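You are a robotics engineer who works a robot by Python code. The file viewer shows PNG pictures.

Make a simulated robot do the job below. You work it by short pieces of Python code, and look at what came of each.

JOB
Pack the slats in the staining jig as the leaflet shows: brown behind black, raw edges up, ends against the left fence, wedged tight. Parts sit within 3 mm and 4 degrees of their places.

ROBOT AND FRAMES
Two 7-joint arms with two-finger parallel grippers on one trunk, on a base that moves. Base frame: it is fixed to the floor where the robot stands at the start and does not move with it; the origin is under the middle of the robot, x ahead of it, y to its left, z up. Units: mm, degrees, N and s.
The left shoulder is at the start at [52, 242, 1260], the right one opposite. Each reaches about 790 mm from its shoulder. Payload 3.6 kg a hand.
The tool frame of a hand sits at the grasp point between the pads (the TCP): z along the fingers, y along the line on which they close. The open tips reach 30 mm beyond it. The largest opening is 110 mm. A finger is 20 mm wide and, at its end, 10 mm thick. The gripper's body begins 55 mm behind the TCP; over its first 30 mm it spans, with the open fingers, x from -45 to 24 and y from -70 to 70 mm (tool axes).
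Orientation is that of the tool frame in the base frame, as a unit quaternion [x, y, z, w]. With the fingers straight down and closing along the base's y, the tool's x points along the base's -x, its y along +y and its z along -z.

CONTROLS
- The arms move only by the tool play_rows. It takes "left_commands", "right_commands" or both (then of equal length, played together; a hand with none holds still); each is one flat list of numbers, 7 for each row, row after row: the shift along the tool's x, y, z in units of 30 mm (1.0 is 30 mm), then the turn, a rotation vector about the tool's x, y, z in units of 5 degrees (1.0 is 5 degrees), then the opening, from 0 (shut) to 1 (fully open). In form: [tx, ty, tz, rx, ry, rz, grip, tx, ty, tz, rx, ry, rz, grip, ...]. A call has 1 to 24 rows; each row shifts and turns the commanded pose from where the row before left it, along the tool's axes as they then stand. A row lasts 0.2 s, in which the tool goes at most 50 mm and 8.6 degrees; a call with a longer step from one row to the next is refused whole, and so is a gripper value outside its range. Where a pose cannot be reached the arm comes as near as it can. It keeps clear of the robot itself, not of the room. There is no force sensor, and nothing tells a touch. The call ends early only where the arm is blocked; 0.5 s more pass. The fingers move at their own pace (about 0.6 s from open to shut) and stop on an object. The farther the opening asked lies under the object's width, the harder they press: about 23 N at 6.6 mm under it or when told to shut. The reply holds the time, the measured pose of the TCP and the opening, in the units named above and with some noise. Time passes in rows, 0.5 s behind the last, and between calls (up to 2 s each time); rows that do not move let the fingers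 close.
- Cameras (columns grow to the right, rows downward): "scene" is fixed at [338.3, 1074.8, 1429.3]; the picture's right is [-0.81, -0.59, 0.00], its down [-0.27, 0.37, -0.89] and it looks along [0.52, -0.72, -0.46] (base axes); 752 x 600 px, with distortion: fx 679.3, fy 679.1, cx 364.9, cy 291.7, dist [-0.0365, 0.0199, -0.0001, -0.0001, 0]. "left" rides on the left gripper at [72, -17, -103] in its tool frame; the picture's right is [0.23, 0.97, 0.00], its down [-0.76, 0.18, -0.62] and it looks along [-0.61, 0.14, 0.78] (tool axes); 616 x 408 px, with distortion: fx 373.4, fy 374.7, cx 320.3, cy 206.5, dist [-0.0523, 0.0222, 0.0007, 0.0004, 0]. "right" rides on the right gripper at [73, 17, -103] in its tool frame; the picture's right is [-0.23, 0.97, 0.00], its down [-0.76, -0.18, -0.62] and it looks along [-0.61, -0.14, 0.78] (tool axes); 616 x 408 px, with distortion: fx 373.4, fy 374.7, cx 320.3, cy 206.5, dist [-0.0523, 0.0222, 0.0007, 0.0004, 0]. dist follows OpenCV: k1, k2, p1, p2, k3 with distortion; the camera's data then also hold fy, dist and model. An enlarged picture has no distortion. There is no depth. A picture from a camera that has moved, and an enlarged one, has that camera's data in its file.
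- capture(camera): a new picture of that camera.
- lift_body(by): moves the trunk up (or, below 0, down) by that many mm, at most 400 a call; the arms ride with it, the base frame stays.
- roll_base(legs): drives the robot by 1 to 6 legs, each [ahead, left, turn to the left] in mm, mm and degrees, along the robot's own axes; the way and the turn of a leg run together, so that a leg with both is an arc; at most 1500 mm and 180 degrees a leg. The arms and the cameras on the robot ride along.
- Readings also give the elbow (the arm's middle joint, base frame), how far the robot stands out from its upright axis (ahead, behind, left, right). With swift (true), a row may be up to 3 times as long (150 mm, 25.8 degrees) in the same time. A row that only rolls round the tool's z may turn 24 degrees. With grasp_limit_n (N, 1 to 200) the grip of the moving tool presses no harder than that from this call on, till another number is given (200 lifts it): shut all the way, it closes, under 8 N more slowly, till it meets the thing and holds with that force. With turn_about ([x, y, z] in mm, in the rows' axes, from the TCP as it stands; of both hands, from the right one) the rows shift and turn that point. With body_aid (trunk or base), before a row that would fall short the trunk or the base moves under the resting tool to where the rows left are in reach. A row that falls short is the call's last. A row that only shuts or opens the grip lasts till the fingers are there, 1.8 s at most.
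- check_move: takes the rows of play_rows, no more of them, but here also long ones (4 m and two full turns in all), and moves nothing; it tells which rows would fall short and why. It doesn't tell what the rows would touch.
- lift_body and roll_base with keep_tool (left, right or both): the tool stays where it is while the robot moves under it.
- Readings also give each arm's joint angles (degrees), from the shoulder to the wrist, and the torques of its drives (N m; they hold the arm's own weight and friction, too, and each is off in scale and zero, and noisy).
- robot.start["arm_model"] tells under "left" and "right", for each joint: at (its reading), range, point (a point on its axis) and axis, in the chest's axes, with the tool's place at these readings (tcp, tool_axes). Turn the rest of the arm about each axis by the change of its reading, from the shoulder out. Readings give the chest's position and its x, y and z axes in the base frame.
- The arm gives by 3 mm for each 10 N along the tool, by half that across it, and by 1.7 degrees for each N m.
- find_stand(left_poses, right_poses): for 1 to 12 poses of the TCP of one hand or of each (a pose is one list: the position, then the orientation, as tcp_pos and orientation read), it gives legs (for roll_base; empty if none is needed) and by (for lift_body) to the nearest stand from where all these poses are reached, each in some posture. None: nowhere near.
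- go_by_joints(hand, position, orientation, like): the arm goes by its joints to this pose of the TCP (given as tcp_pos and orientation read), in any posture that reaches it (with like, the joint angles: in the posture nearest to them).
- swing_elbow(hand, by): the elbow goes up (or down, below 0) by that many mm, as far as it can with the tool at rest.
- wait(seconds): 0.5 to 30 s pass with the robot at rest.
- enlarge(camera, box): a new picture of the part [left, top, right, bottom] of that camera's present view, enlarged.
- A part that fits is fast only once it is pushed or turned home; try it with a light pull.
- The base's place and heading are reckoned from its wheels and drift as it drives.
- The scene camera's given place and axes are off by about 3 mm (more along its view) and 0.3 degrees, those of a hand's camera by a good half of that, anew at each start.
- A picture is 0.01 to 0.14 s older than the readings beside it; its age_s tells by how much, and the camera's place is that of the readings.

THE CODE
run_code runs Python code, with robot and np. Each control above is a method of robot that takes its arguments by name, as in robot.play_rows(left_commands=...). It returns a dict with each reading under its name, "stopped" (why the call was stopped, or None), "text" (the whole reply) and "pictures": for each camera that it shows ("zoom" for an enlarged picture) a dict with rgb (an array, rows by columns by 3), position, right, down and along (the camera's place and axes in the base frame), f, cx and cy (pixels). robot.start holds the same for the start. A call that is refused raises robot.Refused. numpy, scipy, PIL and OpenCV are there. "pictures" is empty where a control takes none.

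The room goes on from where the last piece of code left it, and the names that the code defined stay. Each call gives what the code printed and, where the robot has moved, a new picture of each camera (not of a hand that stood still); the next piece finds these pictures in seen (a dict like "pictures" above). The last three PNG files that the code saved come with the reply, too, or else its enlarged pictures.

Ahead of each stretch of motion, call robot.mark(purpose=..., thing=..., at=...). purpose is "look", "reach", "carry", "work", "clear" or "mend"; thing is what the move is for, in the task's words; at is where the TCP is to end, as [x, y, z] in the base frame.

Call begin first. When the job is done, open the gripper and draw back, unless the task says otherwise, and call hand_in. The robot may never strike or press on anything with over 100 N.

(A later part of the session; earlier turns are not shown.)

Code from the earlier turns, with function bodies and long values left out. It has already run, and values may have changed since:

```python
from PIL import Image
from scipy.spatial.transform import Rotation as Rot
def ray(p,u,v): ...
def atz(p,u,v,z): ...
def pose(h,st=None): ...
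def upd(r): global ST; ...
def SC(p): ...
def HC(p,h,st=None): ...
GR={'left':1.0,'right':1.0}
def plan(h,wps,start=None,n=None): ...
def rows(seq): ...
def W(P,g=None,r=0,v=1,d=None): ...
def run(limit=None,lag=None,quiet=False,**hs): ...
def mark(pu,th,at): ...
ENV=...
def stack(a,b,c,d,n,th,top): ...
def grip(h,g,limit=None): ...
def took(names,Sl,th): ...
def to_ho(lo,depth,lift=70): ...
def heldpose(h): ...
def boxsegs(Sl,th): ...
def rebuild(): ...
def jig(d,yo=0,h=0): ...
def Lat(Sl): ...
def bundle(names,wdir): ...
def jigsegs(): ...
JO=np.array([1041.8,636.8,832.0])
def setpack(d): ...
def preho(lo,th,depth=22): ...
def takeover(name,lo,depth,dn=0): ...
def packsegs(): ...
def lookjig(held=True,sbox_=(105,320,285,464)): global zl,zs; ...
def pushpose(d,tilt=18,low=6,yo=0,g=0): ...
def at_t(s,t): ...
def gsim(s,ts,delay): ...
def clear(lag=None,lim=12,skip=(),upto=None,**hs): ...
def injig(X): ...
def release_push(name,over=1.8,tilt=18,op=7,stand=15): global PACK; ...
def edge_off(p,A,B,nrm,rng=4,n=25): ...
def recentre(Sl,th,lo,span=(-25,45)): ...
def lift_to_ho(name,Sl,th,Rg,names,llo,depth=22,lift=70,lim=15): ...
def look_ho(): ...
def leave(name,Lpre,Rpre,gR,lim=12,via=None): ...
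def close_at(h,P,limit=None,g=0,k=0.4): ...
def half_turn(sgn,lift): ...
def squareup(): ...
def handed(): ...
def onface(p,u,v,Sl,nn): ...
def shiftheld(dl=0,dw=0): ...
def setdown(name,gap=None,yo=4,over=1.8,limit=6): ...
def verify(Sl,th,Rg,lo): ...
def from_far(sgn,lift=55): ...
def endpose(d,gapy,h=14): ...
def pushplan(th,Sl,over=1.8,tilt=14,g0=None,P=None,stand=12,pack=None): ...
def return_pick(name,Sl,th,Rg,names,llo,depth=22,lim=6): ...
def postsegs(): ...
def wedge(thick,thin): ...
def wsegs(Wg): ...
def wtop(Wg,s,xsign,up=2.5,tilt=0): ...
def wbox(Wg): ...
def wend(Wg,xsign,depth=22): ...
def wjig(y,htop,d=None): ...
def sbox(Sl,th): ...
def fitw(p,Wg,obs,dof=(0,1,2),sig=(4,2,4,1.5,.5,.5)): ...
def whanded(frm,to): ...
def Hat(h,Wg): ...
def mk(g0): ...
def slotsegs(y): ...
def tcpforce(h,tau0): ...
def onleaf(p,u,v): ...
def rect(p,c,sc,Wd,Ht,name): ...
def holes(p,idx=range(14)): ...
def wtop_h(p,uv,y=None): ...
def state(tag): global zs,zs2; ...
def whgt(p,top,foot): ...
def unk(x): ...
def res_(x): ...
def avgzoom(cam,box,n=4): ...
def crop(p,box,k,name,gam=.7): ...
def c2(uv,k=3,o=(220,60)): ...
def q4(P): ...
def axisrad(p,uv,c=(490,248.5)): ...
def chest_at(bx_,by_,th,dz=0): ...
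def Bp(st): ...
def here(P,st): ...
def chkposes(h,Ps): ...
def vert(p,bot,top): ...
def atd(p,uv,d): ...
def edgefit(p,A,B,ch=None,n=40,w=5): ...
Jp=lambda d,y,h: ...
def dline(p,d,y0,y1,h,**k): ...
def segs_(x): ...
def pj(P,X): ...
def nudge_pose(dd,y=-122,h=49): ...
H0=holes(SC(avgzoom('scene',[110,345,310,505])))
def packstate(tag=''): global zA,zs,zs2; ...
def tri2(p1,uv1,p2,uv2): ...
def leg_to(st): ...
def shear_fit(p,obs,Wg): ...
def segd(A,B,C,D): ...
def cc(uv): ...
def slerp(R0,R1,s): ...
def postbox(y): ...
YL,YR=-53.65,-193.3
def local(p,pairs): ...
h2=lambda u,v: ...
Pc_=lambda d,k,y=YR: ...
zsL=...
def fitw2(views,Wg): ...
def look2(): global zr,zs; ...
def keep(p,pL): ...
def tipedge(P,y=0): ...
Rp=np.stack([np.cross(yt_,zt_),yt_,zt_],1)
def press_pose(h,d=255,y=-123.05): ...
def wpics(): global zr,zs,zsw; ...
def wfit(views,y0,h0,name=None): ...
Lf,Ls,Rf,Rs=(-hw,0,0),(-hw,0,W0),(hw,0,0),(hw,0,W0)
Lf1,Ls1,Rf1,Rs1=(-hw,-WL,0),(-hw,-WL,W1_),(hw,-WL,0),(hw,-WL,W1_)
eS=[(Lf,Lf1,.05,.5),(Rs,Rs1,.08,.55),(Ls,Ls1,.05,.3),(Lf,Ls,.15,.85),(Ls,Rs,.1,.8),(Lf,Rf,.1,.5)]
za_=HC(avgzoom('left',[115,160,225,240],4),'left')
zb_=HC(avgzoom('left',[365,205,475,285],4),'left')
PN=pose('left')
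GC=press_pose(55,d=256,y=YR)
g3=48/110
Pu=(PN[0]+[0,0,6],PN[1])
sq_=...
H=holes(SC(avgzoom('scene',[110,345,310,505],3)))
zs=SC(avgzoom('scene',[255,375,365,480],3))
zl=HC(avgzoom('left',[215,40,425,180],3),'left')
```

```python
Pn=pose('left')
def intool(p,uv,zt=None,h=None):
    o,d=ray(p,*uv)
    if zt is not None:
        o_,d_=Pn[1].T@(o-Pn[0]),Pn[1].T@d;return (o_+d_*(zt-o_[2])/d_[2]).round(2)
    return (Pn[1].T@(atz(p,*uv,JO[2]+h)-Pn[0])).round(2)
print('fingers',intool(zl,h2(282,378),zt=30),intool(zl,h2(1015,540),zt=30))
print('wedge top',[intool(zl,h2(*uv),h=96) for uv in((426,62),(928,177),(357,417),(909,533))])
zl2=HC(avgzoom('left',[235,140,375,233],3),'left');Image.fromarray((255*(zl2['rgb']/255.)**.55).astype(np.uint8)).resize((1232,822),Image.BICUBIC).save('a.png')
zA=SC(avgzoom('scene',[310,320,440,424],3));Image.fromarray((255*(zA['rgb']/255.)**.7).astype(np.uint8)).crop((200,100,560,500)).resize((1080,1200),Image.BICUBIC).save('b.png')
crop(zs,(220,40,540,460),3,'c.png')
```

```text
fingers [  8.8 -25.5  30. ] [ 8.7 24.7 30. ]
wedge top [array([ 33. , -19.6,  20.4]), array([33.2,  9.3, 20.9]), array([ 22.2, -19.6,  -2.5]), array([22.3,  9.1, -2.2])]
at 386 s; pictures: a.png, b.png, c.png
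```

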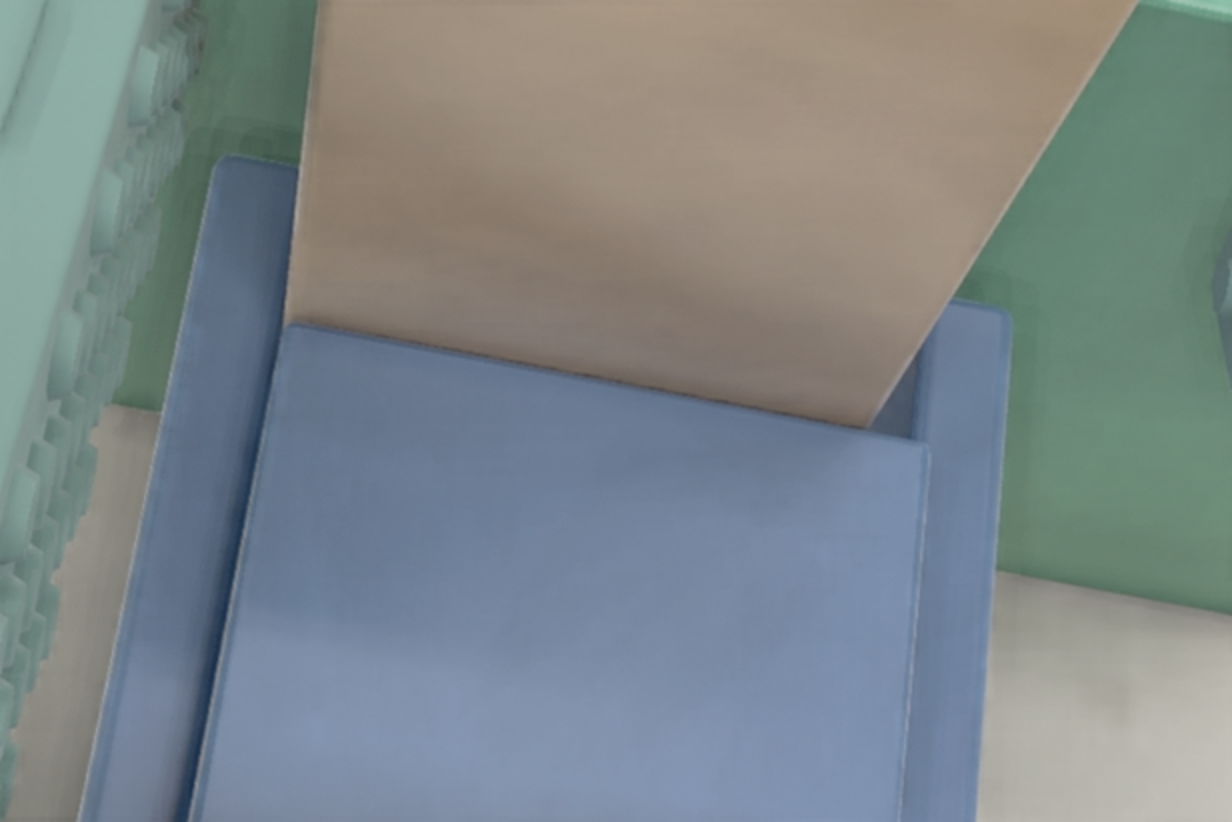

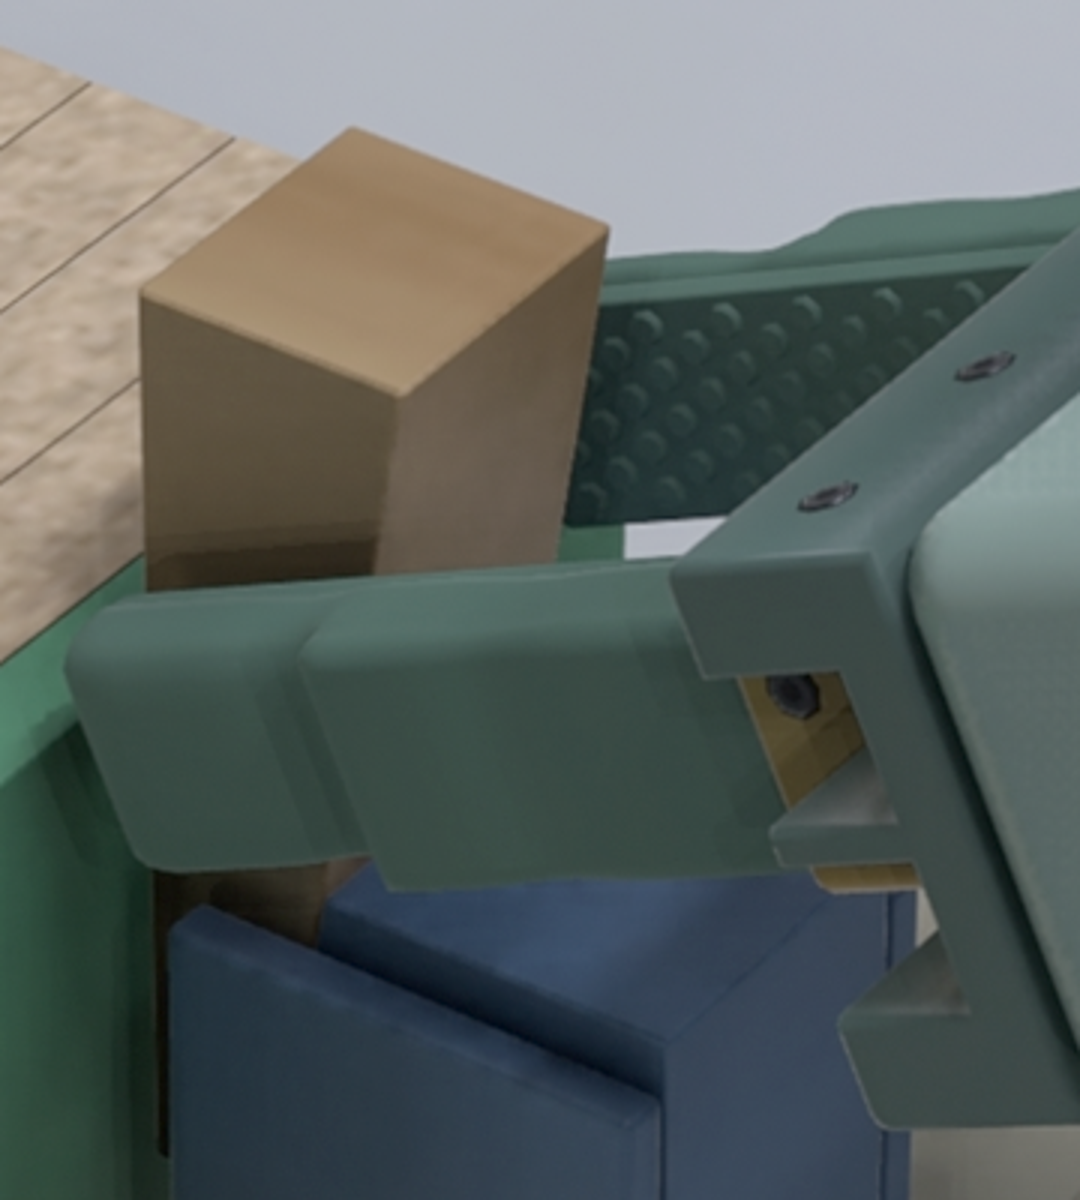

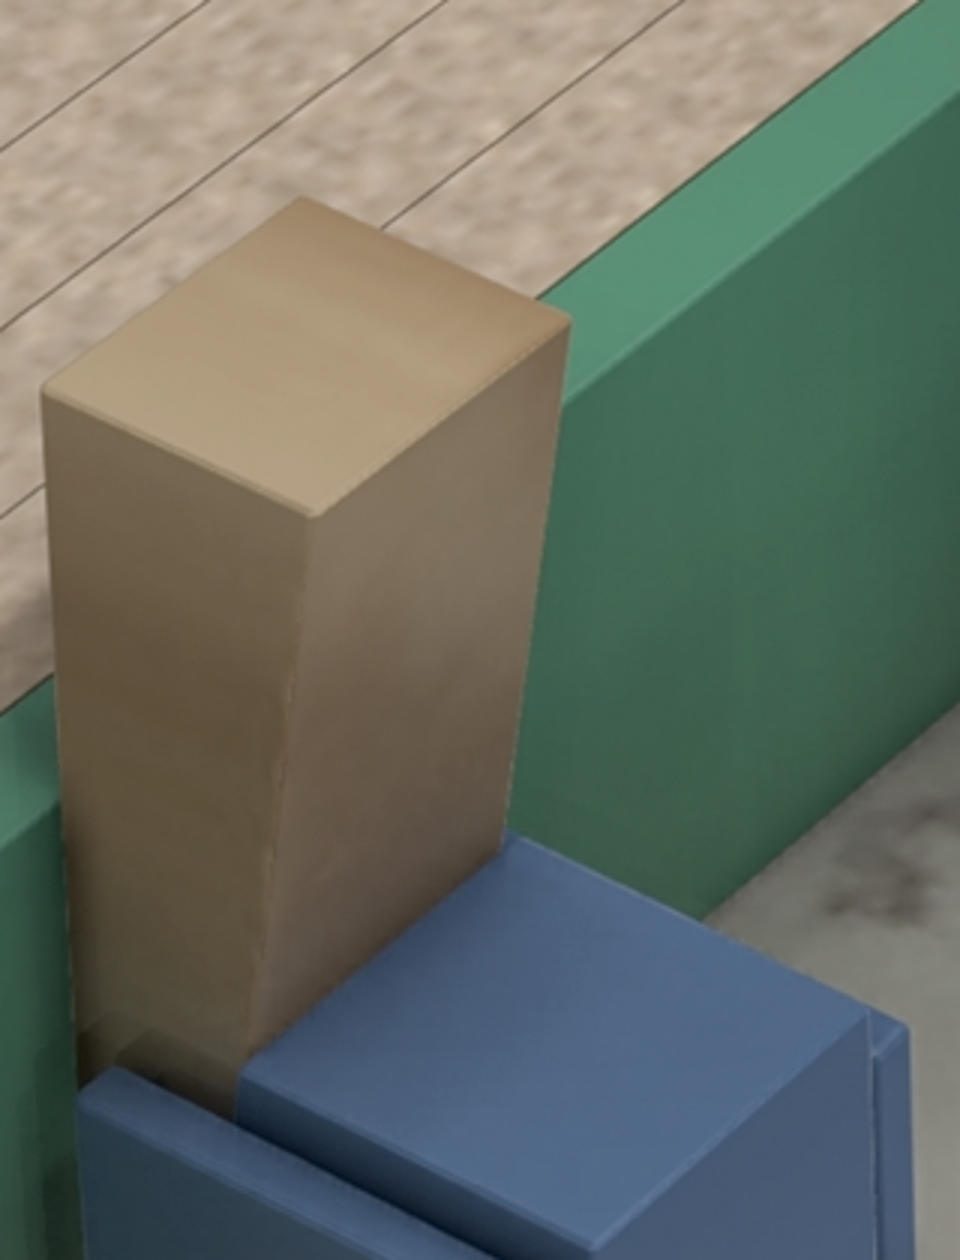

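```python
print('post',intool(zl2,h2(286,323),h=44.2),intool(zl2,h2(931,443),h=44.2),'wedge foot',intool(zl2,h2(866,429),h=44.2))
c3=lambda uv:c2(uv,3,(220,40))
print('w1',whgt(zs,c3((312,518)),c3((252,1057))),whgt(zs,c3((572,318)),c3((502,848))))
eS2=[(Lf,Lf1,.05,.25),(Rs,Rs1,.05,.3),(Ls,Ls1,.05,.15),(Lf,Ls,.15,.85),(Ls,Rs,.1,.9),(Lf,Rf,.1,.9),(Rf,Rs,.1,.9)]
eS3=[(Lf,Lf1,.05,.55),(Rs,Rs1,.05,.55),(Ls,Ls1,.05,.3),(Lf,Ls,.15,.85),(Ls,Rs,.1,.9),(Lf,Rf,.1,.9),(Rf,Rs,.1,.9)]
wfit([(zs,eS3)],-53.6,96,'w1 all edges')
zAL=keep(zA,zsL);wfit([(zAL,eS2+[(Lf,Lf1,.7,.95)])],-191.5,96,'w2 scene')
```

```text
post [-21.2 -19.   26.9] [-21.2  13.   27.1] wedge foot [-21.1   9.7  27.2]
w1 (array([-263.2,  -39.3,   44.2]), array([-271.9,  -39.3,   96.6])) (array([-263.1,  -67.7,   44.2]), array([-272. ,  -67.7,   96.4]))
w1 all edges y -53.49 top 95.95 roll 0.78 d 246.01 rms 0.74
w2 scene y -191.47 top 96.64 roll -1.29 d 246.11 rms 0.34
at 386 s; pictures: none, as the robot has not moved
```

```python
PN=pose('left');T1=(PN[0]+[0,2.6,0.5],PN[1])
mark('mend','wedge',T1[0]);run(left=plan('left',[W(T1,g=.36,v=.04)]))
Pn=pose('left');zl2=HC(avgzoom('left',[235,140,375,233],2),'left');Image.fromarray((255*(zl2['rgb']/255.)**.55).astype(np.uint8)).resize((1232,822),Image.BICUBIC).save('a.png')
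```

```text
left 2 rows [765.5 444.7 907.9] err [-0.3 -0.2  0.5] ang 0.16 gap 39.8 q [58, 57, -101, 115, -4, -74, -51] elb [487, 672, 1136]
at 387 s; pictures: scene, left, a.png
```

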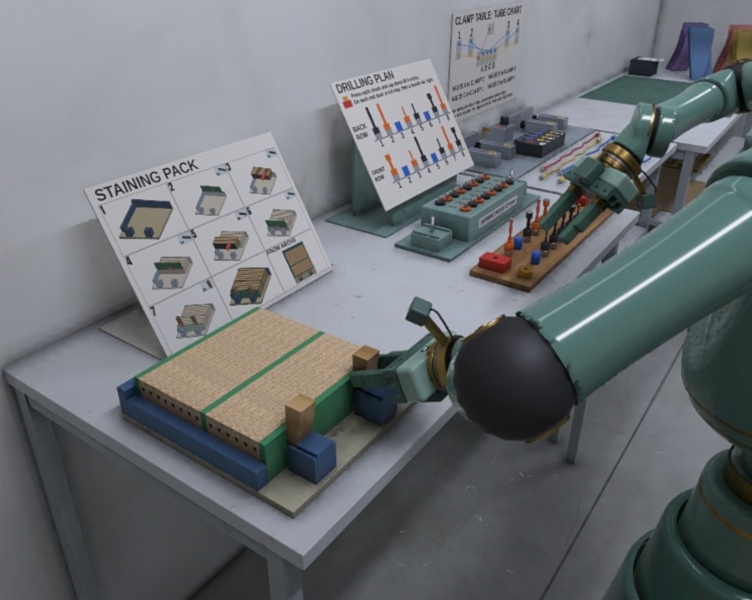

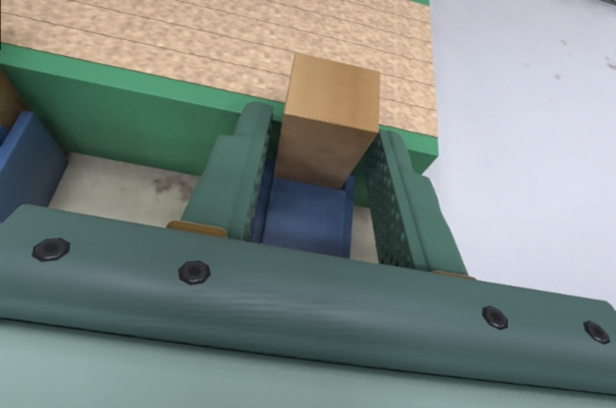

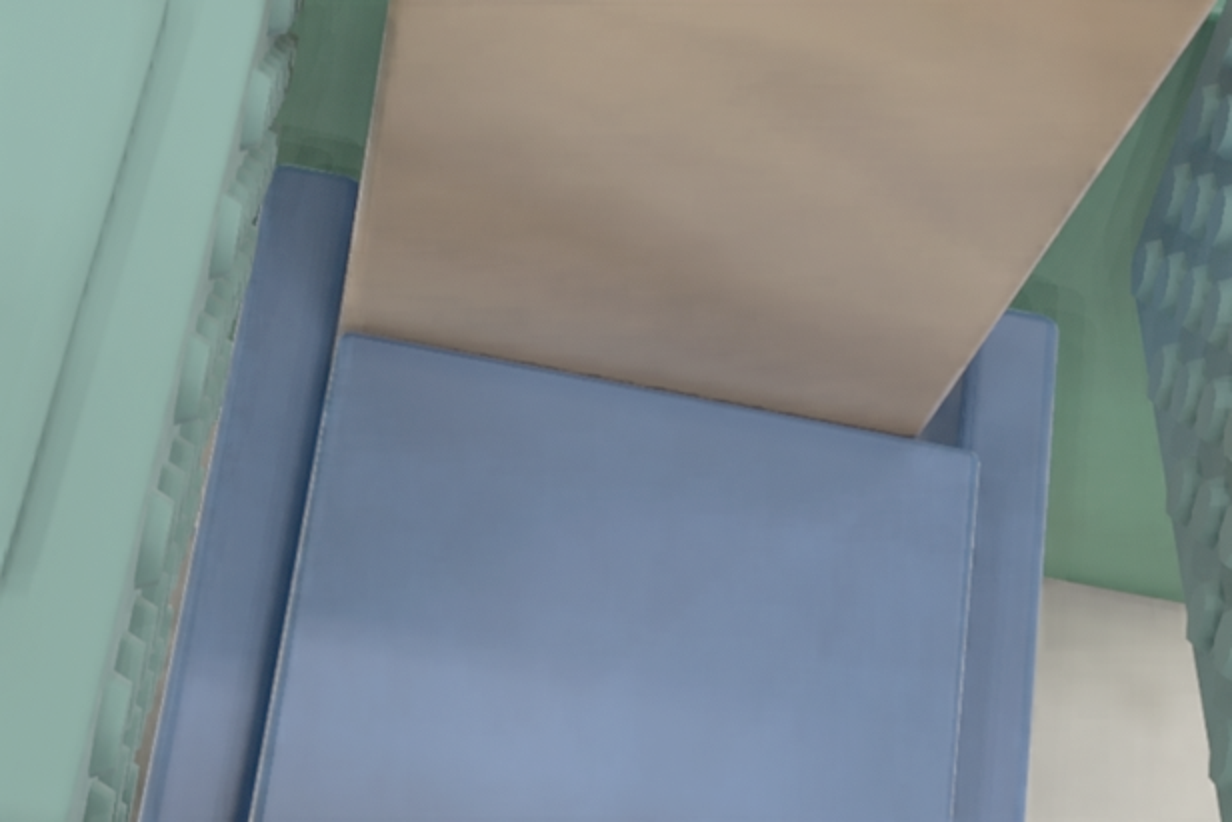

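```python
mark('mend','wedge',pose('left')[0]);grip('left',0)
Pn=pose('left');zl2=HC(avgzoom('left',[235,140,375,233],2),'left');Image.fromarray((255*(zl2['rgb']/255.)**.55).astype(np.uint8)).resize((1232,822),Image.BICUBIC).save('a.png')
zA=SC(avgzoom('scene',[310,320,440,424],3));wfit([(keep(zA,zsL),eS2+[(Lf,Lf1,.7,.95)])],-193,96.6,'w2 scene')
Image.fromarray((255*(zA['rgb']/255.)**.7).astype(np.uint8)).crop((200,100,560,500)).resize((1080,1200),Image.BICUBIC).save('b.png')
zs=SC(avgzoom('scene',[255,375,365,480],3));wfit([(zs,eS3)],-53.6,96,'w1')
H=holes(SC(avgzoom('scene',[110,345,310,505],3)))
with np.printoptions(precision=2): print(H[0]-H0[0])
```

```text
left gap 28.1 [765.9 444.7 907.6]
w2 scene y -193.21 top 96.30 roll -0.61 d 246.05 rms 0.61
w1 y -53.49 top 95.94 roll 0.80 d 246.00 rms 0.75
[0.32 0.37 0.41 0.41 0.42 0.46 0.46 0.47 0.49 0.48 0.48 0.47 0.44 0.46]
at 387 s; pictures: scene, left, a.png, b.png
```

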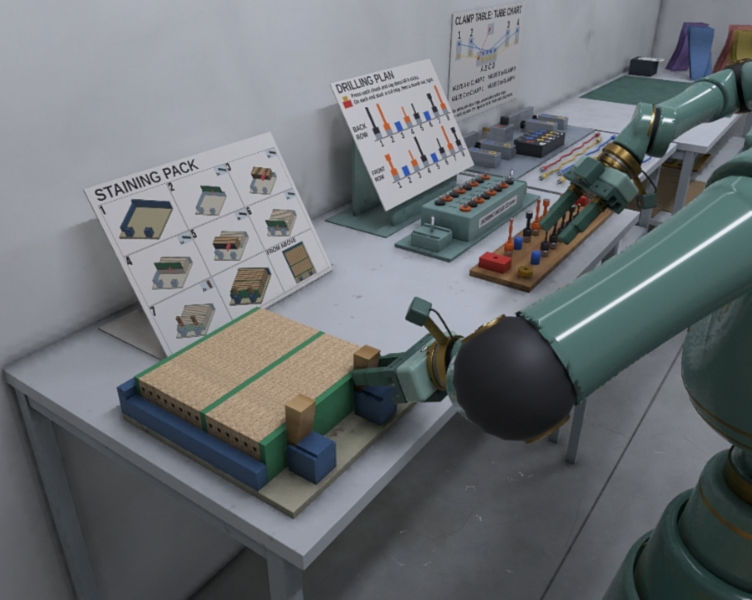

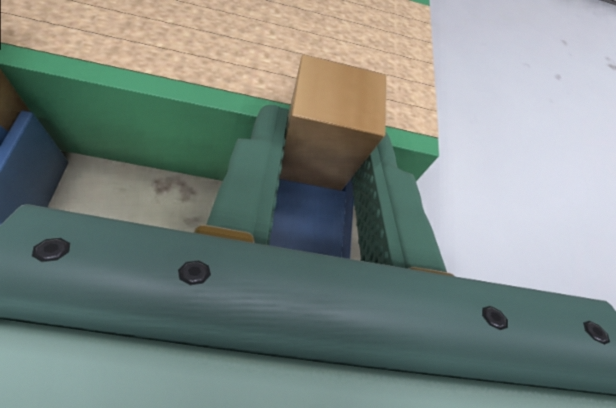

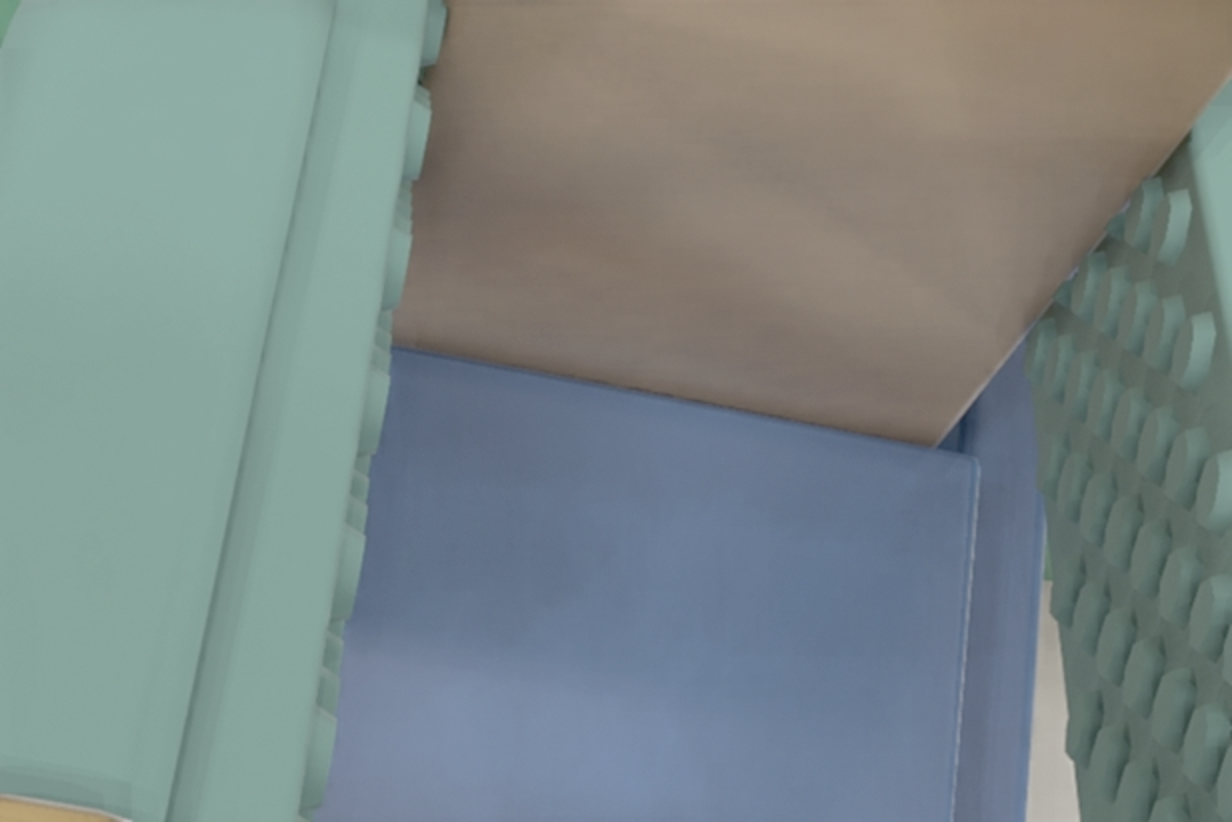

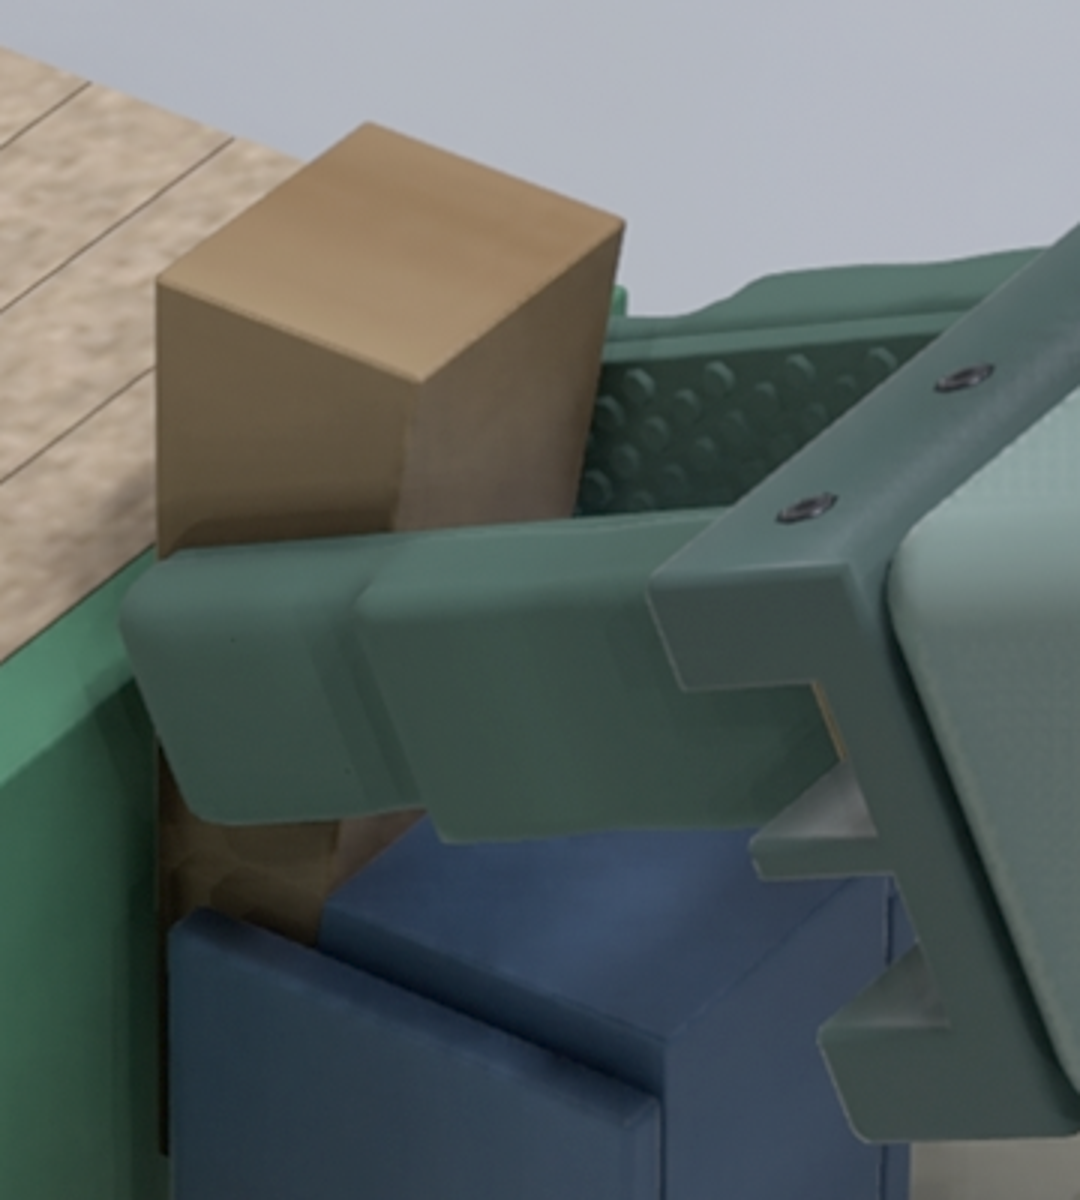

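```python
PN=pose('left');PE=(PN[0]+[-95,0,50],PN[1])
sq_=[PN+(0,)]+plan('left',[W(PN,d=[-35,0,18],g=.7,r=15,v=.6),W(PE,g=.7)],start=PN+(.55,))
GR['left']=.55;m=clear(left=sq_[1:],lim=15);GR['left']=0
print(robot.check_move(left_commands=rows(sq_))['text'])
mark('clear','wedge',PE[0]);run(left=sq_)
upd(robot.wait(seconds=2))
zA=SC(avgzoom('scene',[310,320,440,424],3));wfit([(keep(zA,zsL),eS3)],-193,96.4,'w2')
zs=SC(avgzoom('scene',[255,375,365,480],3));wfit([(zs,eS3)],-53.6,96,'w1')
zs2=SC(avgzoom('scene',[110,345,310,505],3));H=holes(zs2)
with np.printoptions(precision=2): print(H[0]-H0[0],H[1])
zz=avgzoom('scene',[100,285,430,530],2);Image.fromarray((255*(zz['rgb']/255.)**.8).astype(np.uint8)).resize((1504,1198),Image.BICUBIC).save('a.png')
zr=HC(avgzoom('right',[240,20,520,200],2),'right');Image.fromarray(zr['rgb'][::-1,::-1]).resize((1232,822),Image.BICUBIC).save('b.png')
```

```text
rows 4 near: {'l.tip+1/pack': (4.1, 0.0), 'l.tip-1/pack': (4.3, 0.0), 'l.tip+1/postR': (10.7, 0.0), 'l.tip+1/wedge2': (14.3, 2.5), 'l.fing+1/wedge2': (14.6, 0.0)}
every row is in reach
left 5 rows [670.9 444.4 958.5] err [ 0.  -0.3  0.9] ang 0.25 gap 77.1 q [52, 68, -101, 138, -4, -88, -51] elb [435, 703, 1156]
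w2 y -192.78 top 96.30 roll 0.03 d 246.05 rms 0.66
w1 y -53.50 top 95.94 roll 0.78 d 246.00 rms 0.72
[0.31 0.36 0.39 0.39 0.41 0.46 0.46 0.48 0.48 0.49 0.48 0.47 0.44 0.45] [-1.35 -1.8  -2.2  -1.47 -1.43 -1.41 -1.82 -1.6  -1.43 -1.43 -1.45 -1.47 -1.74 -1.72]
at 391 s; pictures: scene, left, a.png, b.png
```

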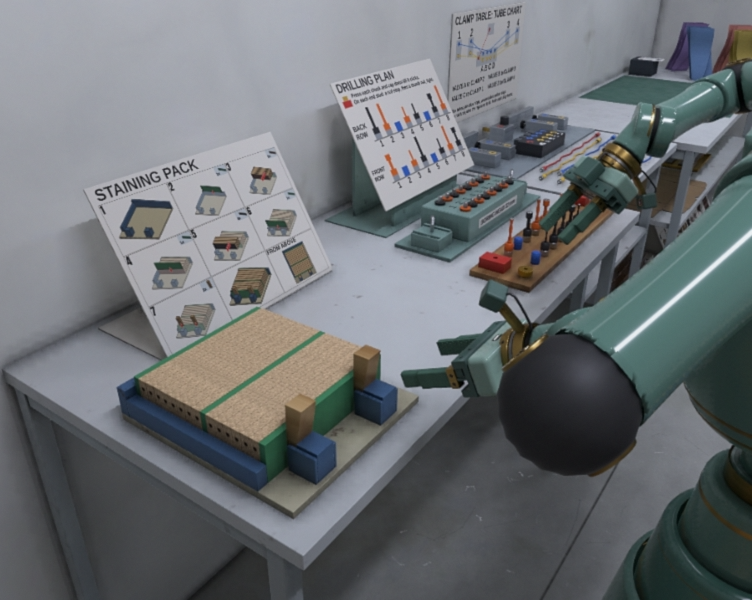

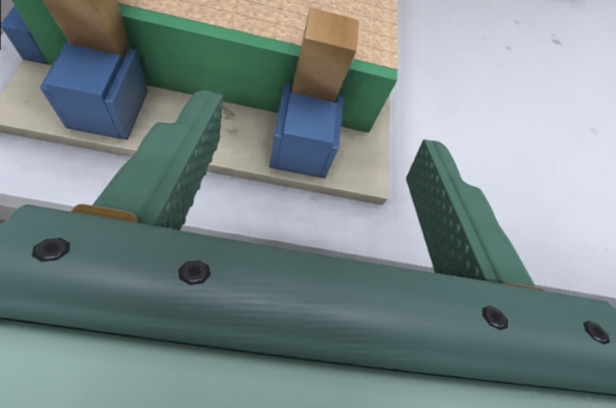

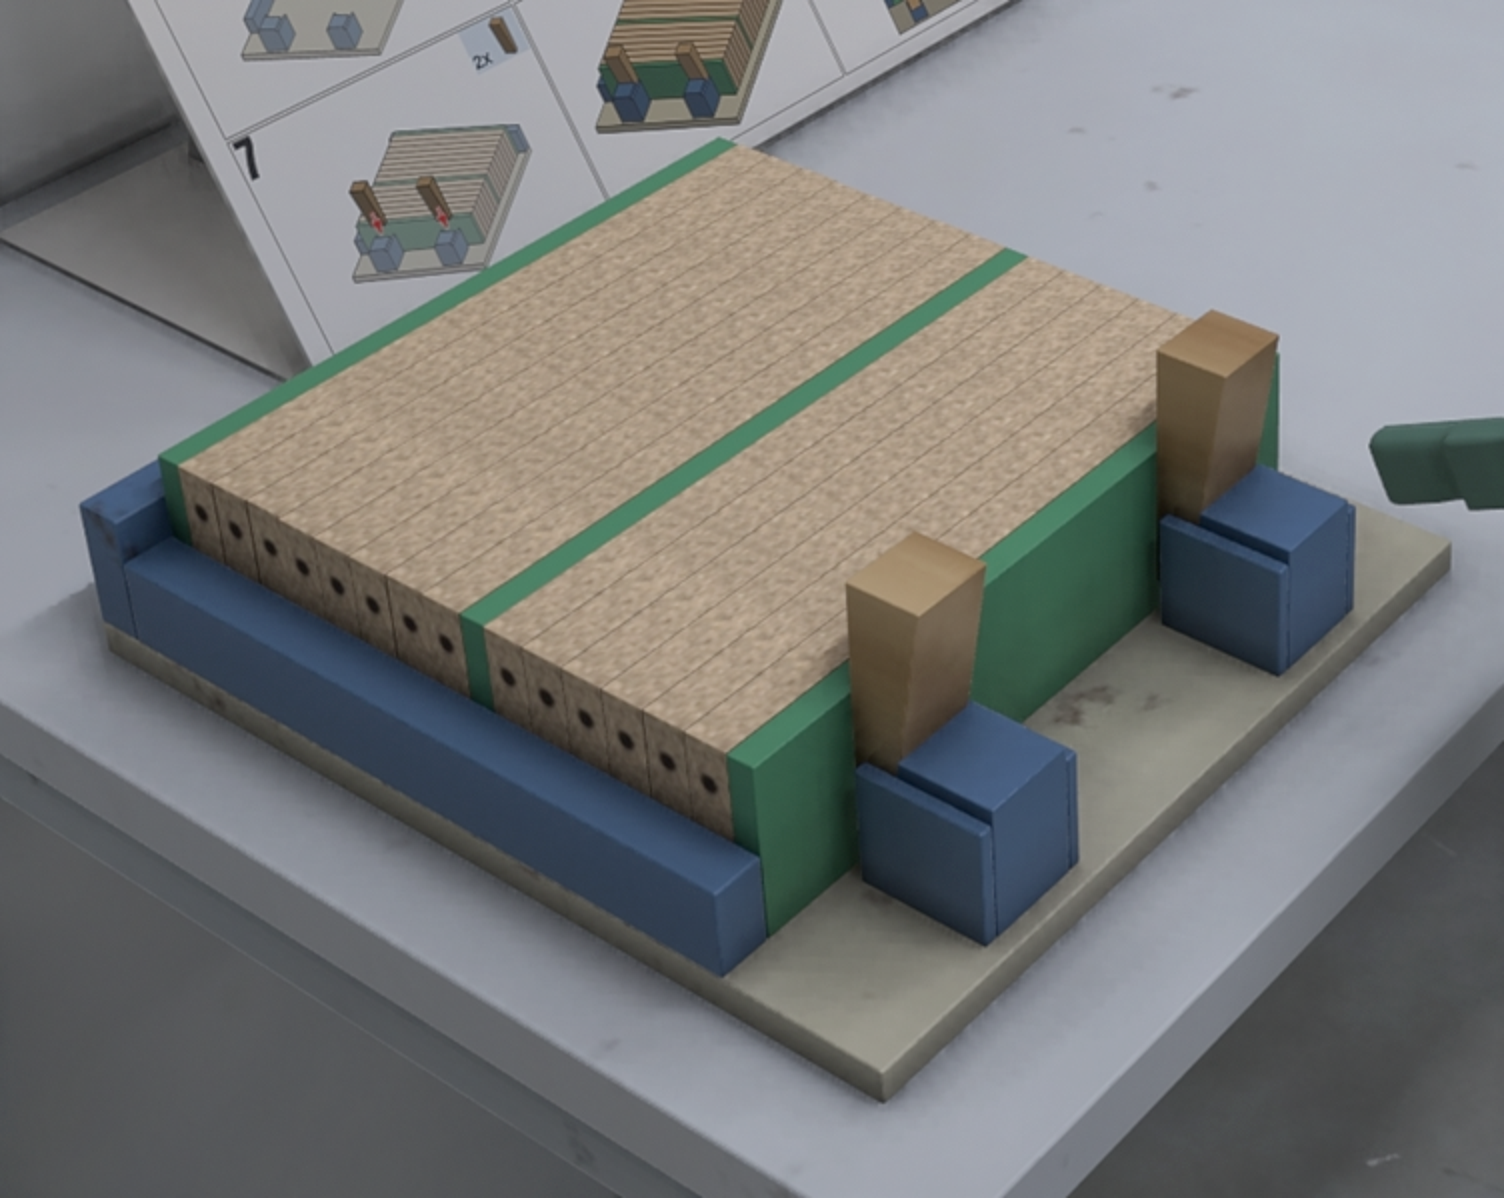

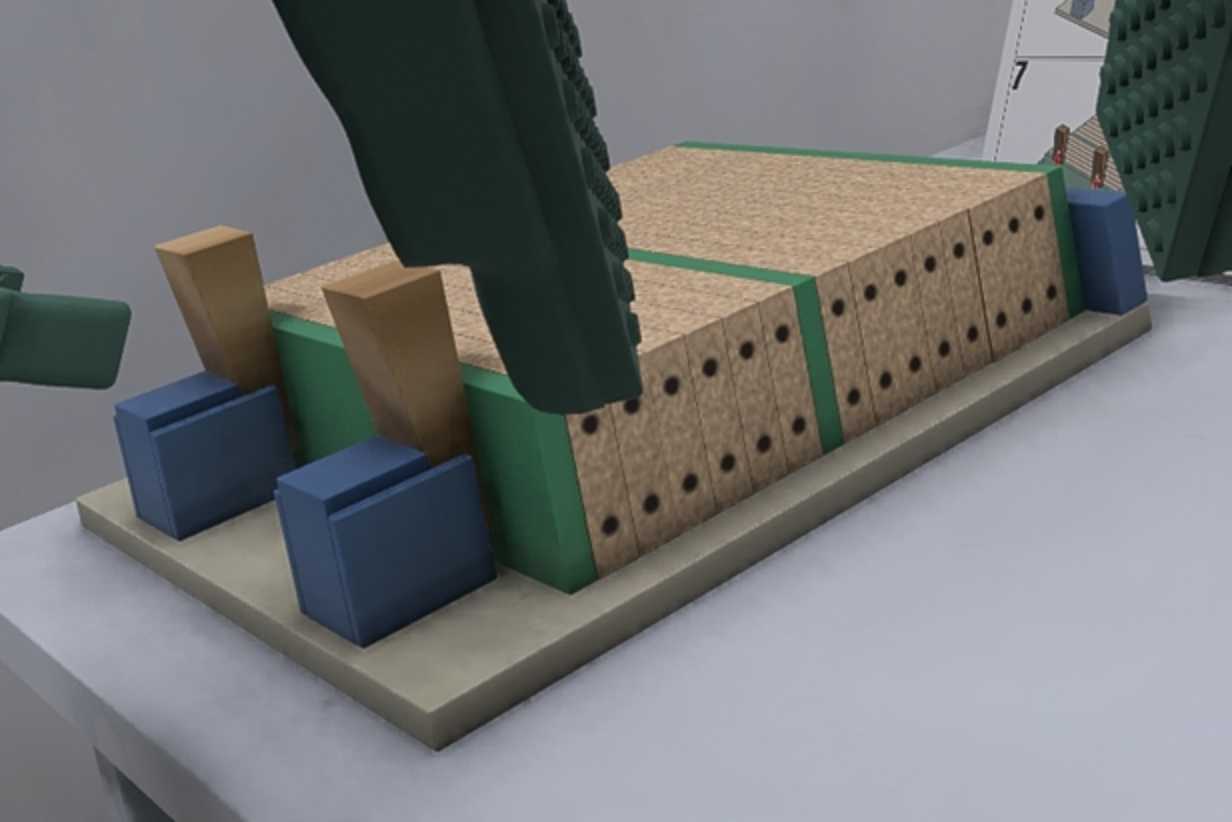

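Request:
hand_in()

```text
Handed in.
```

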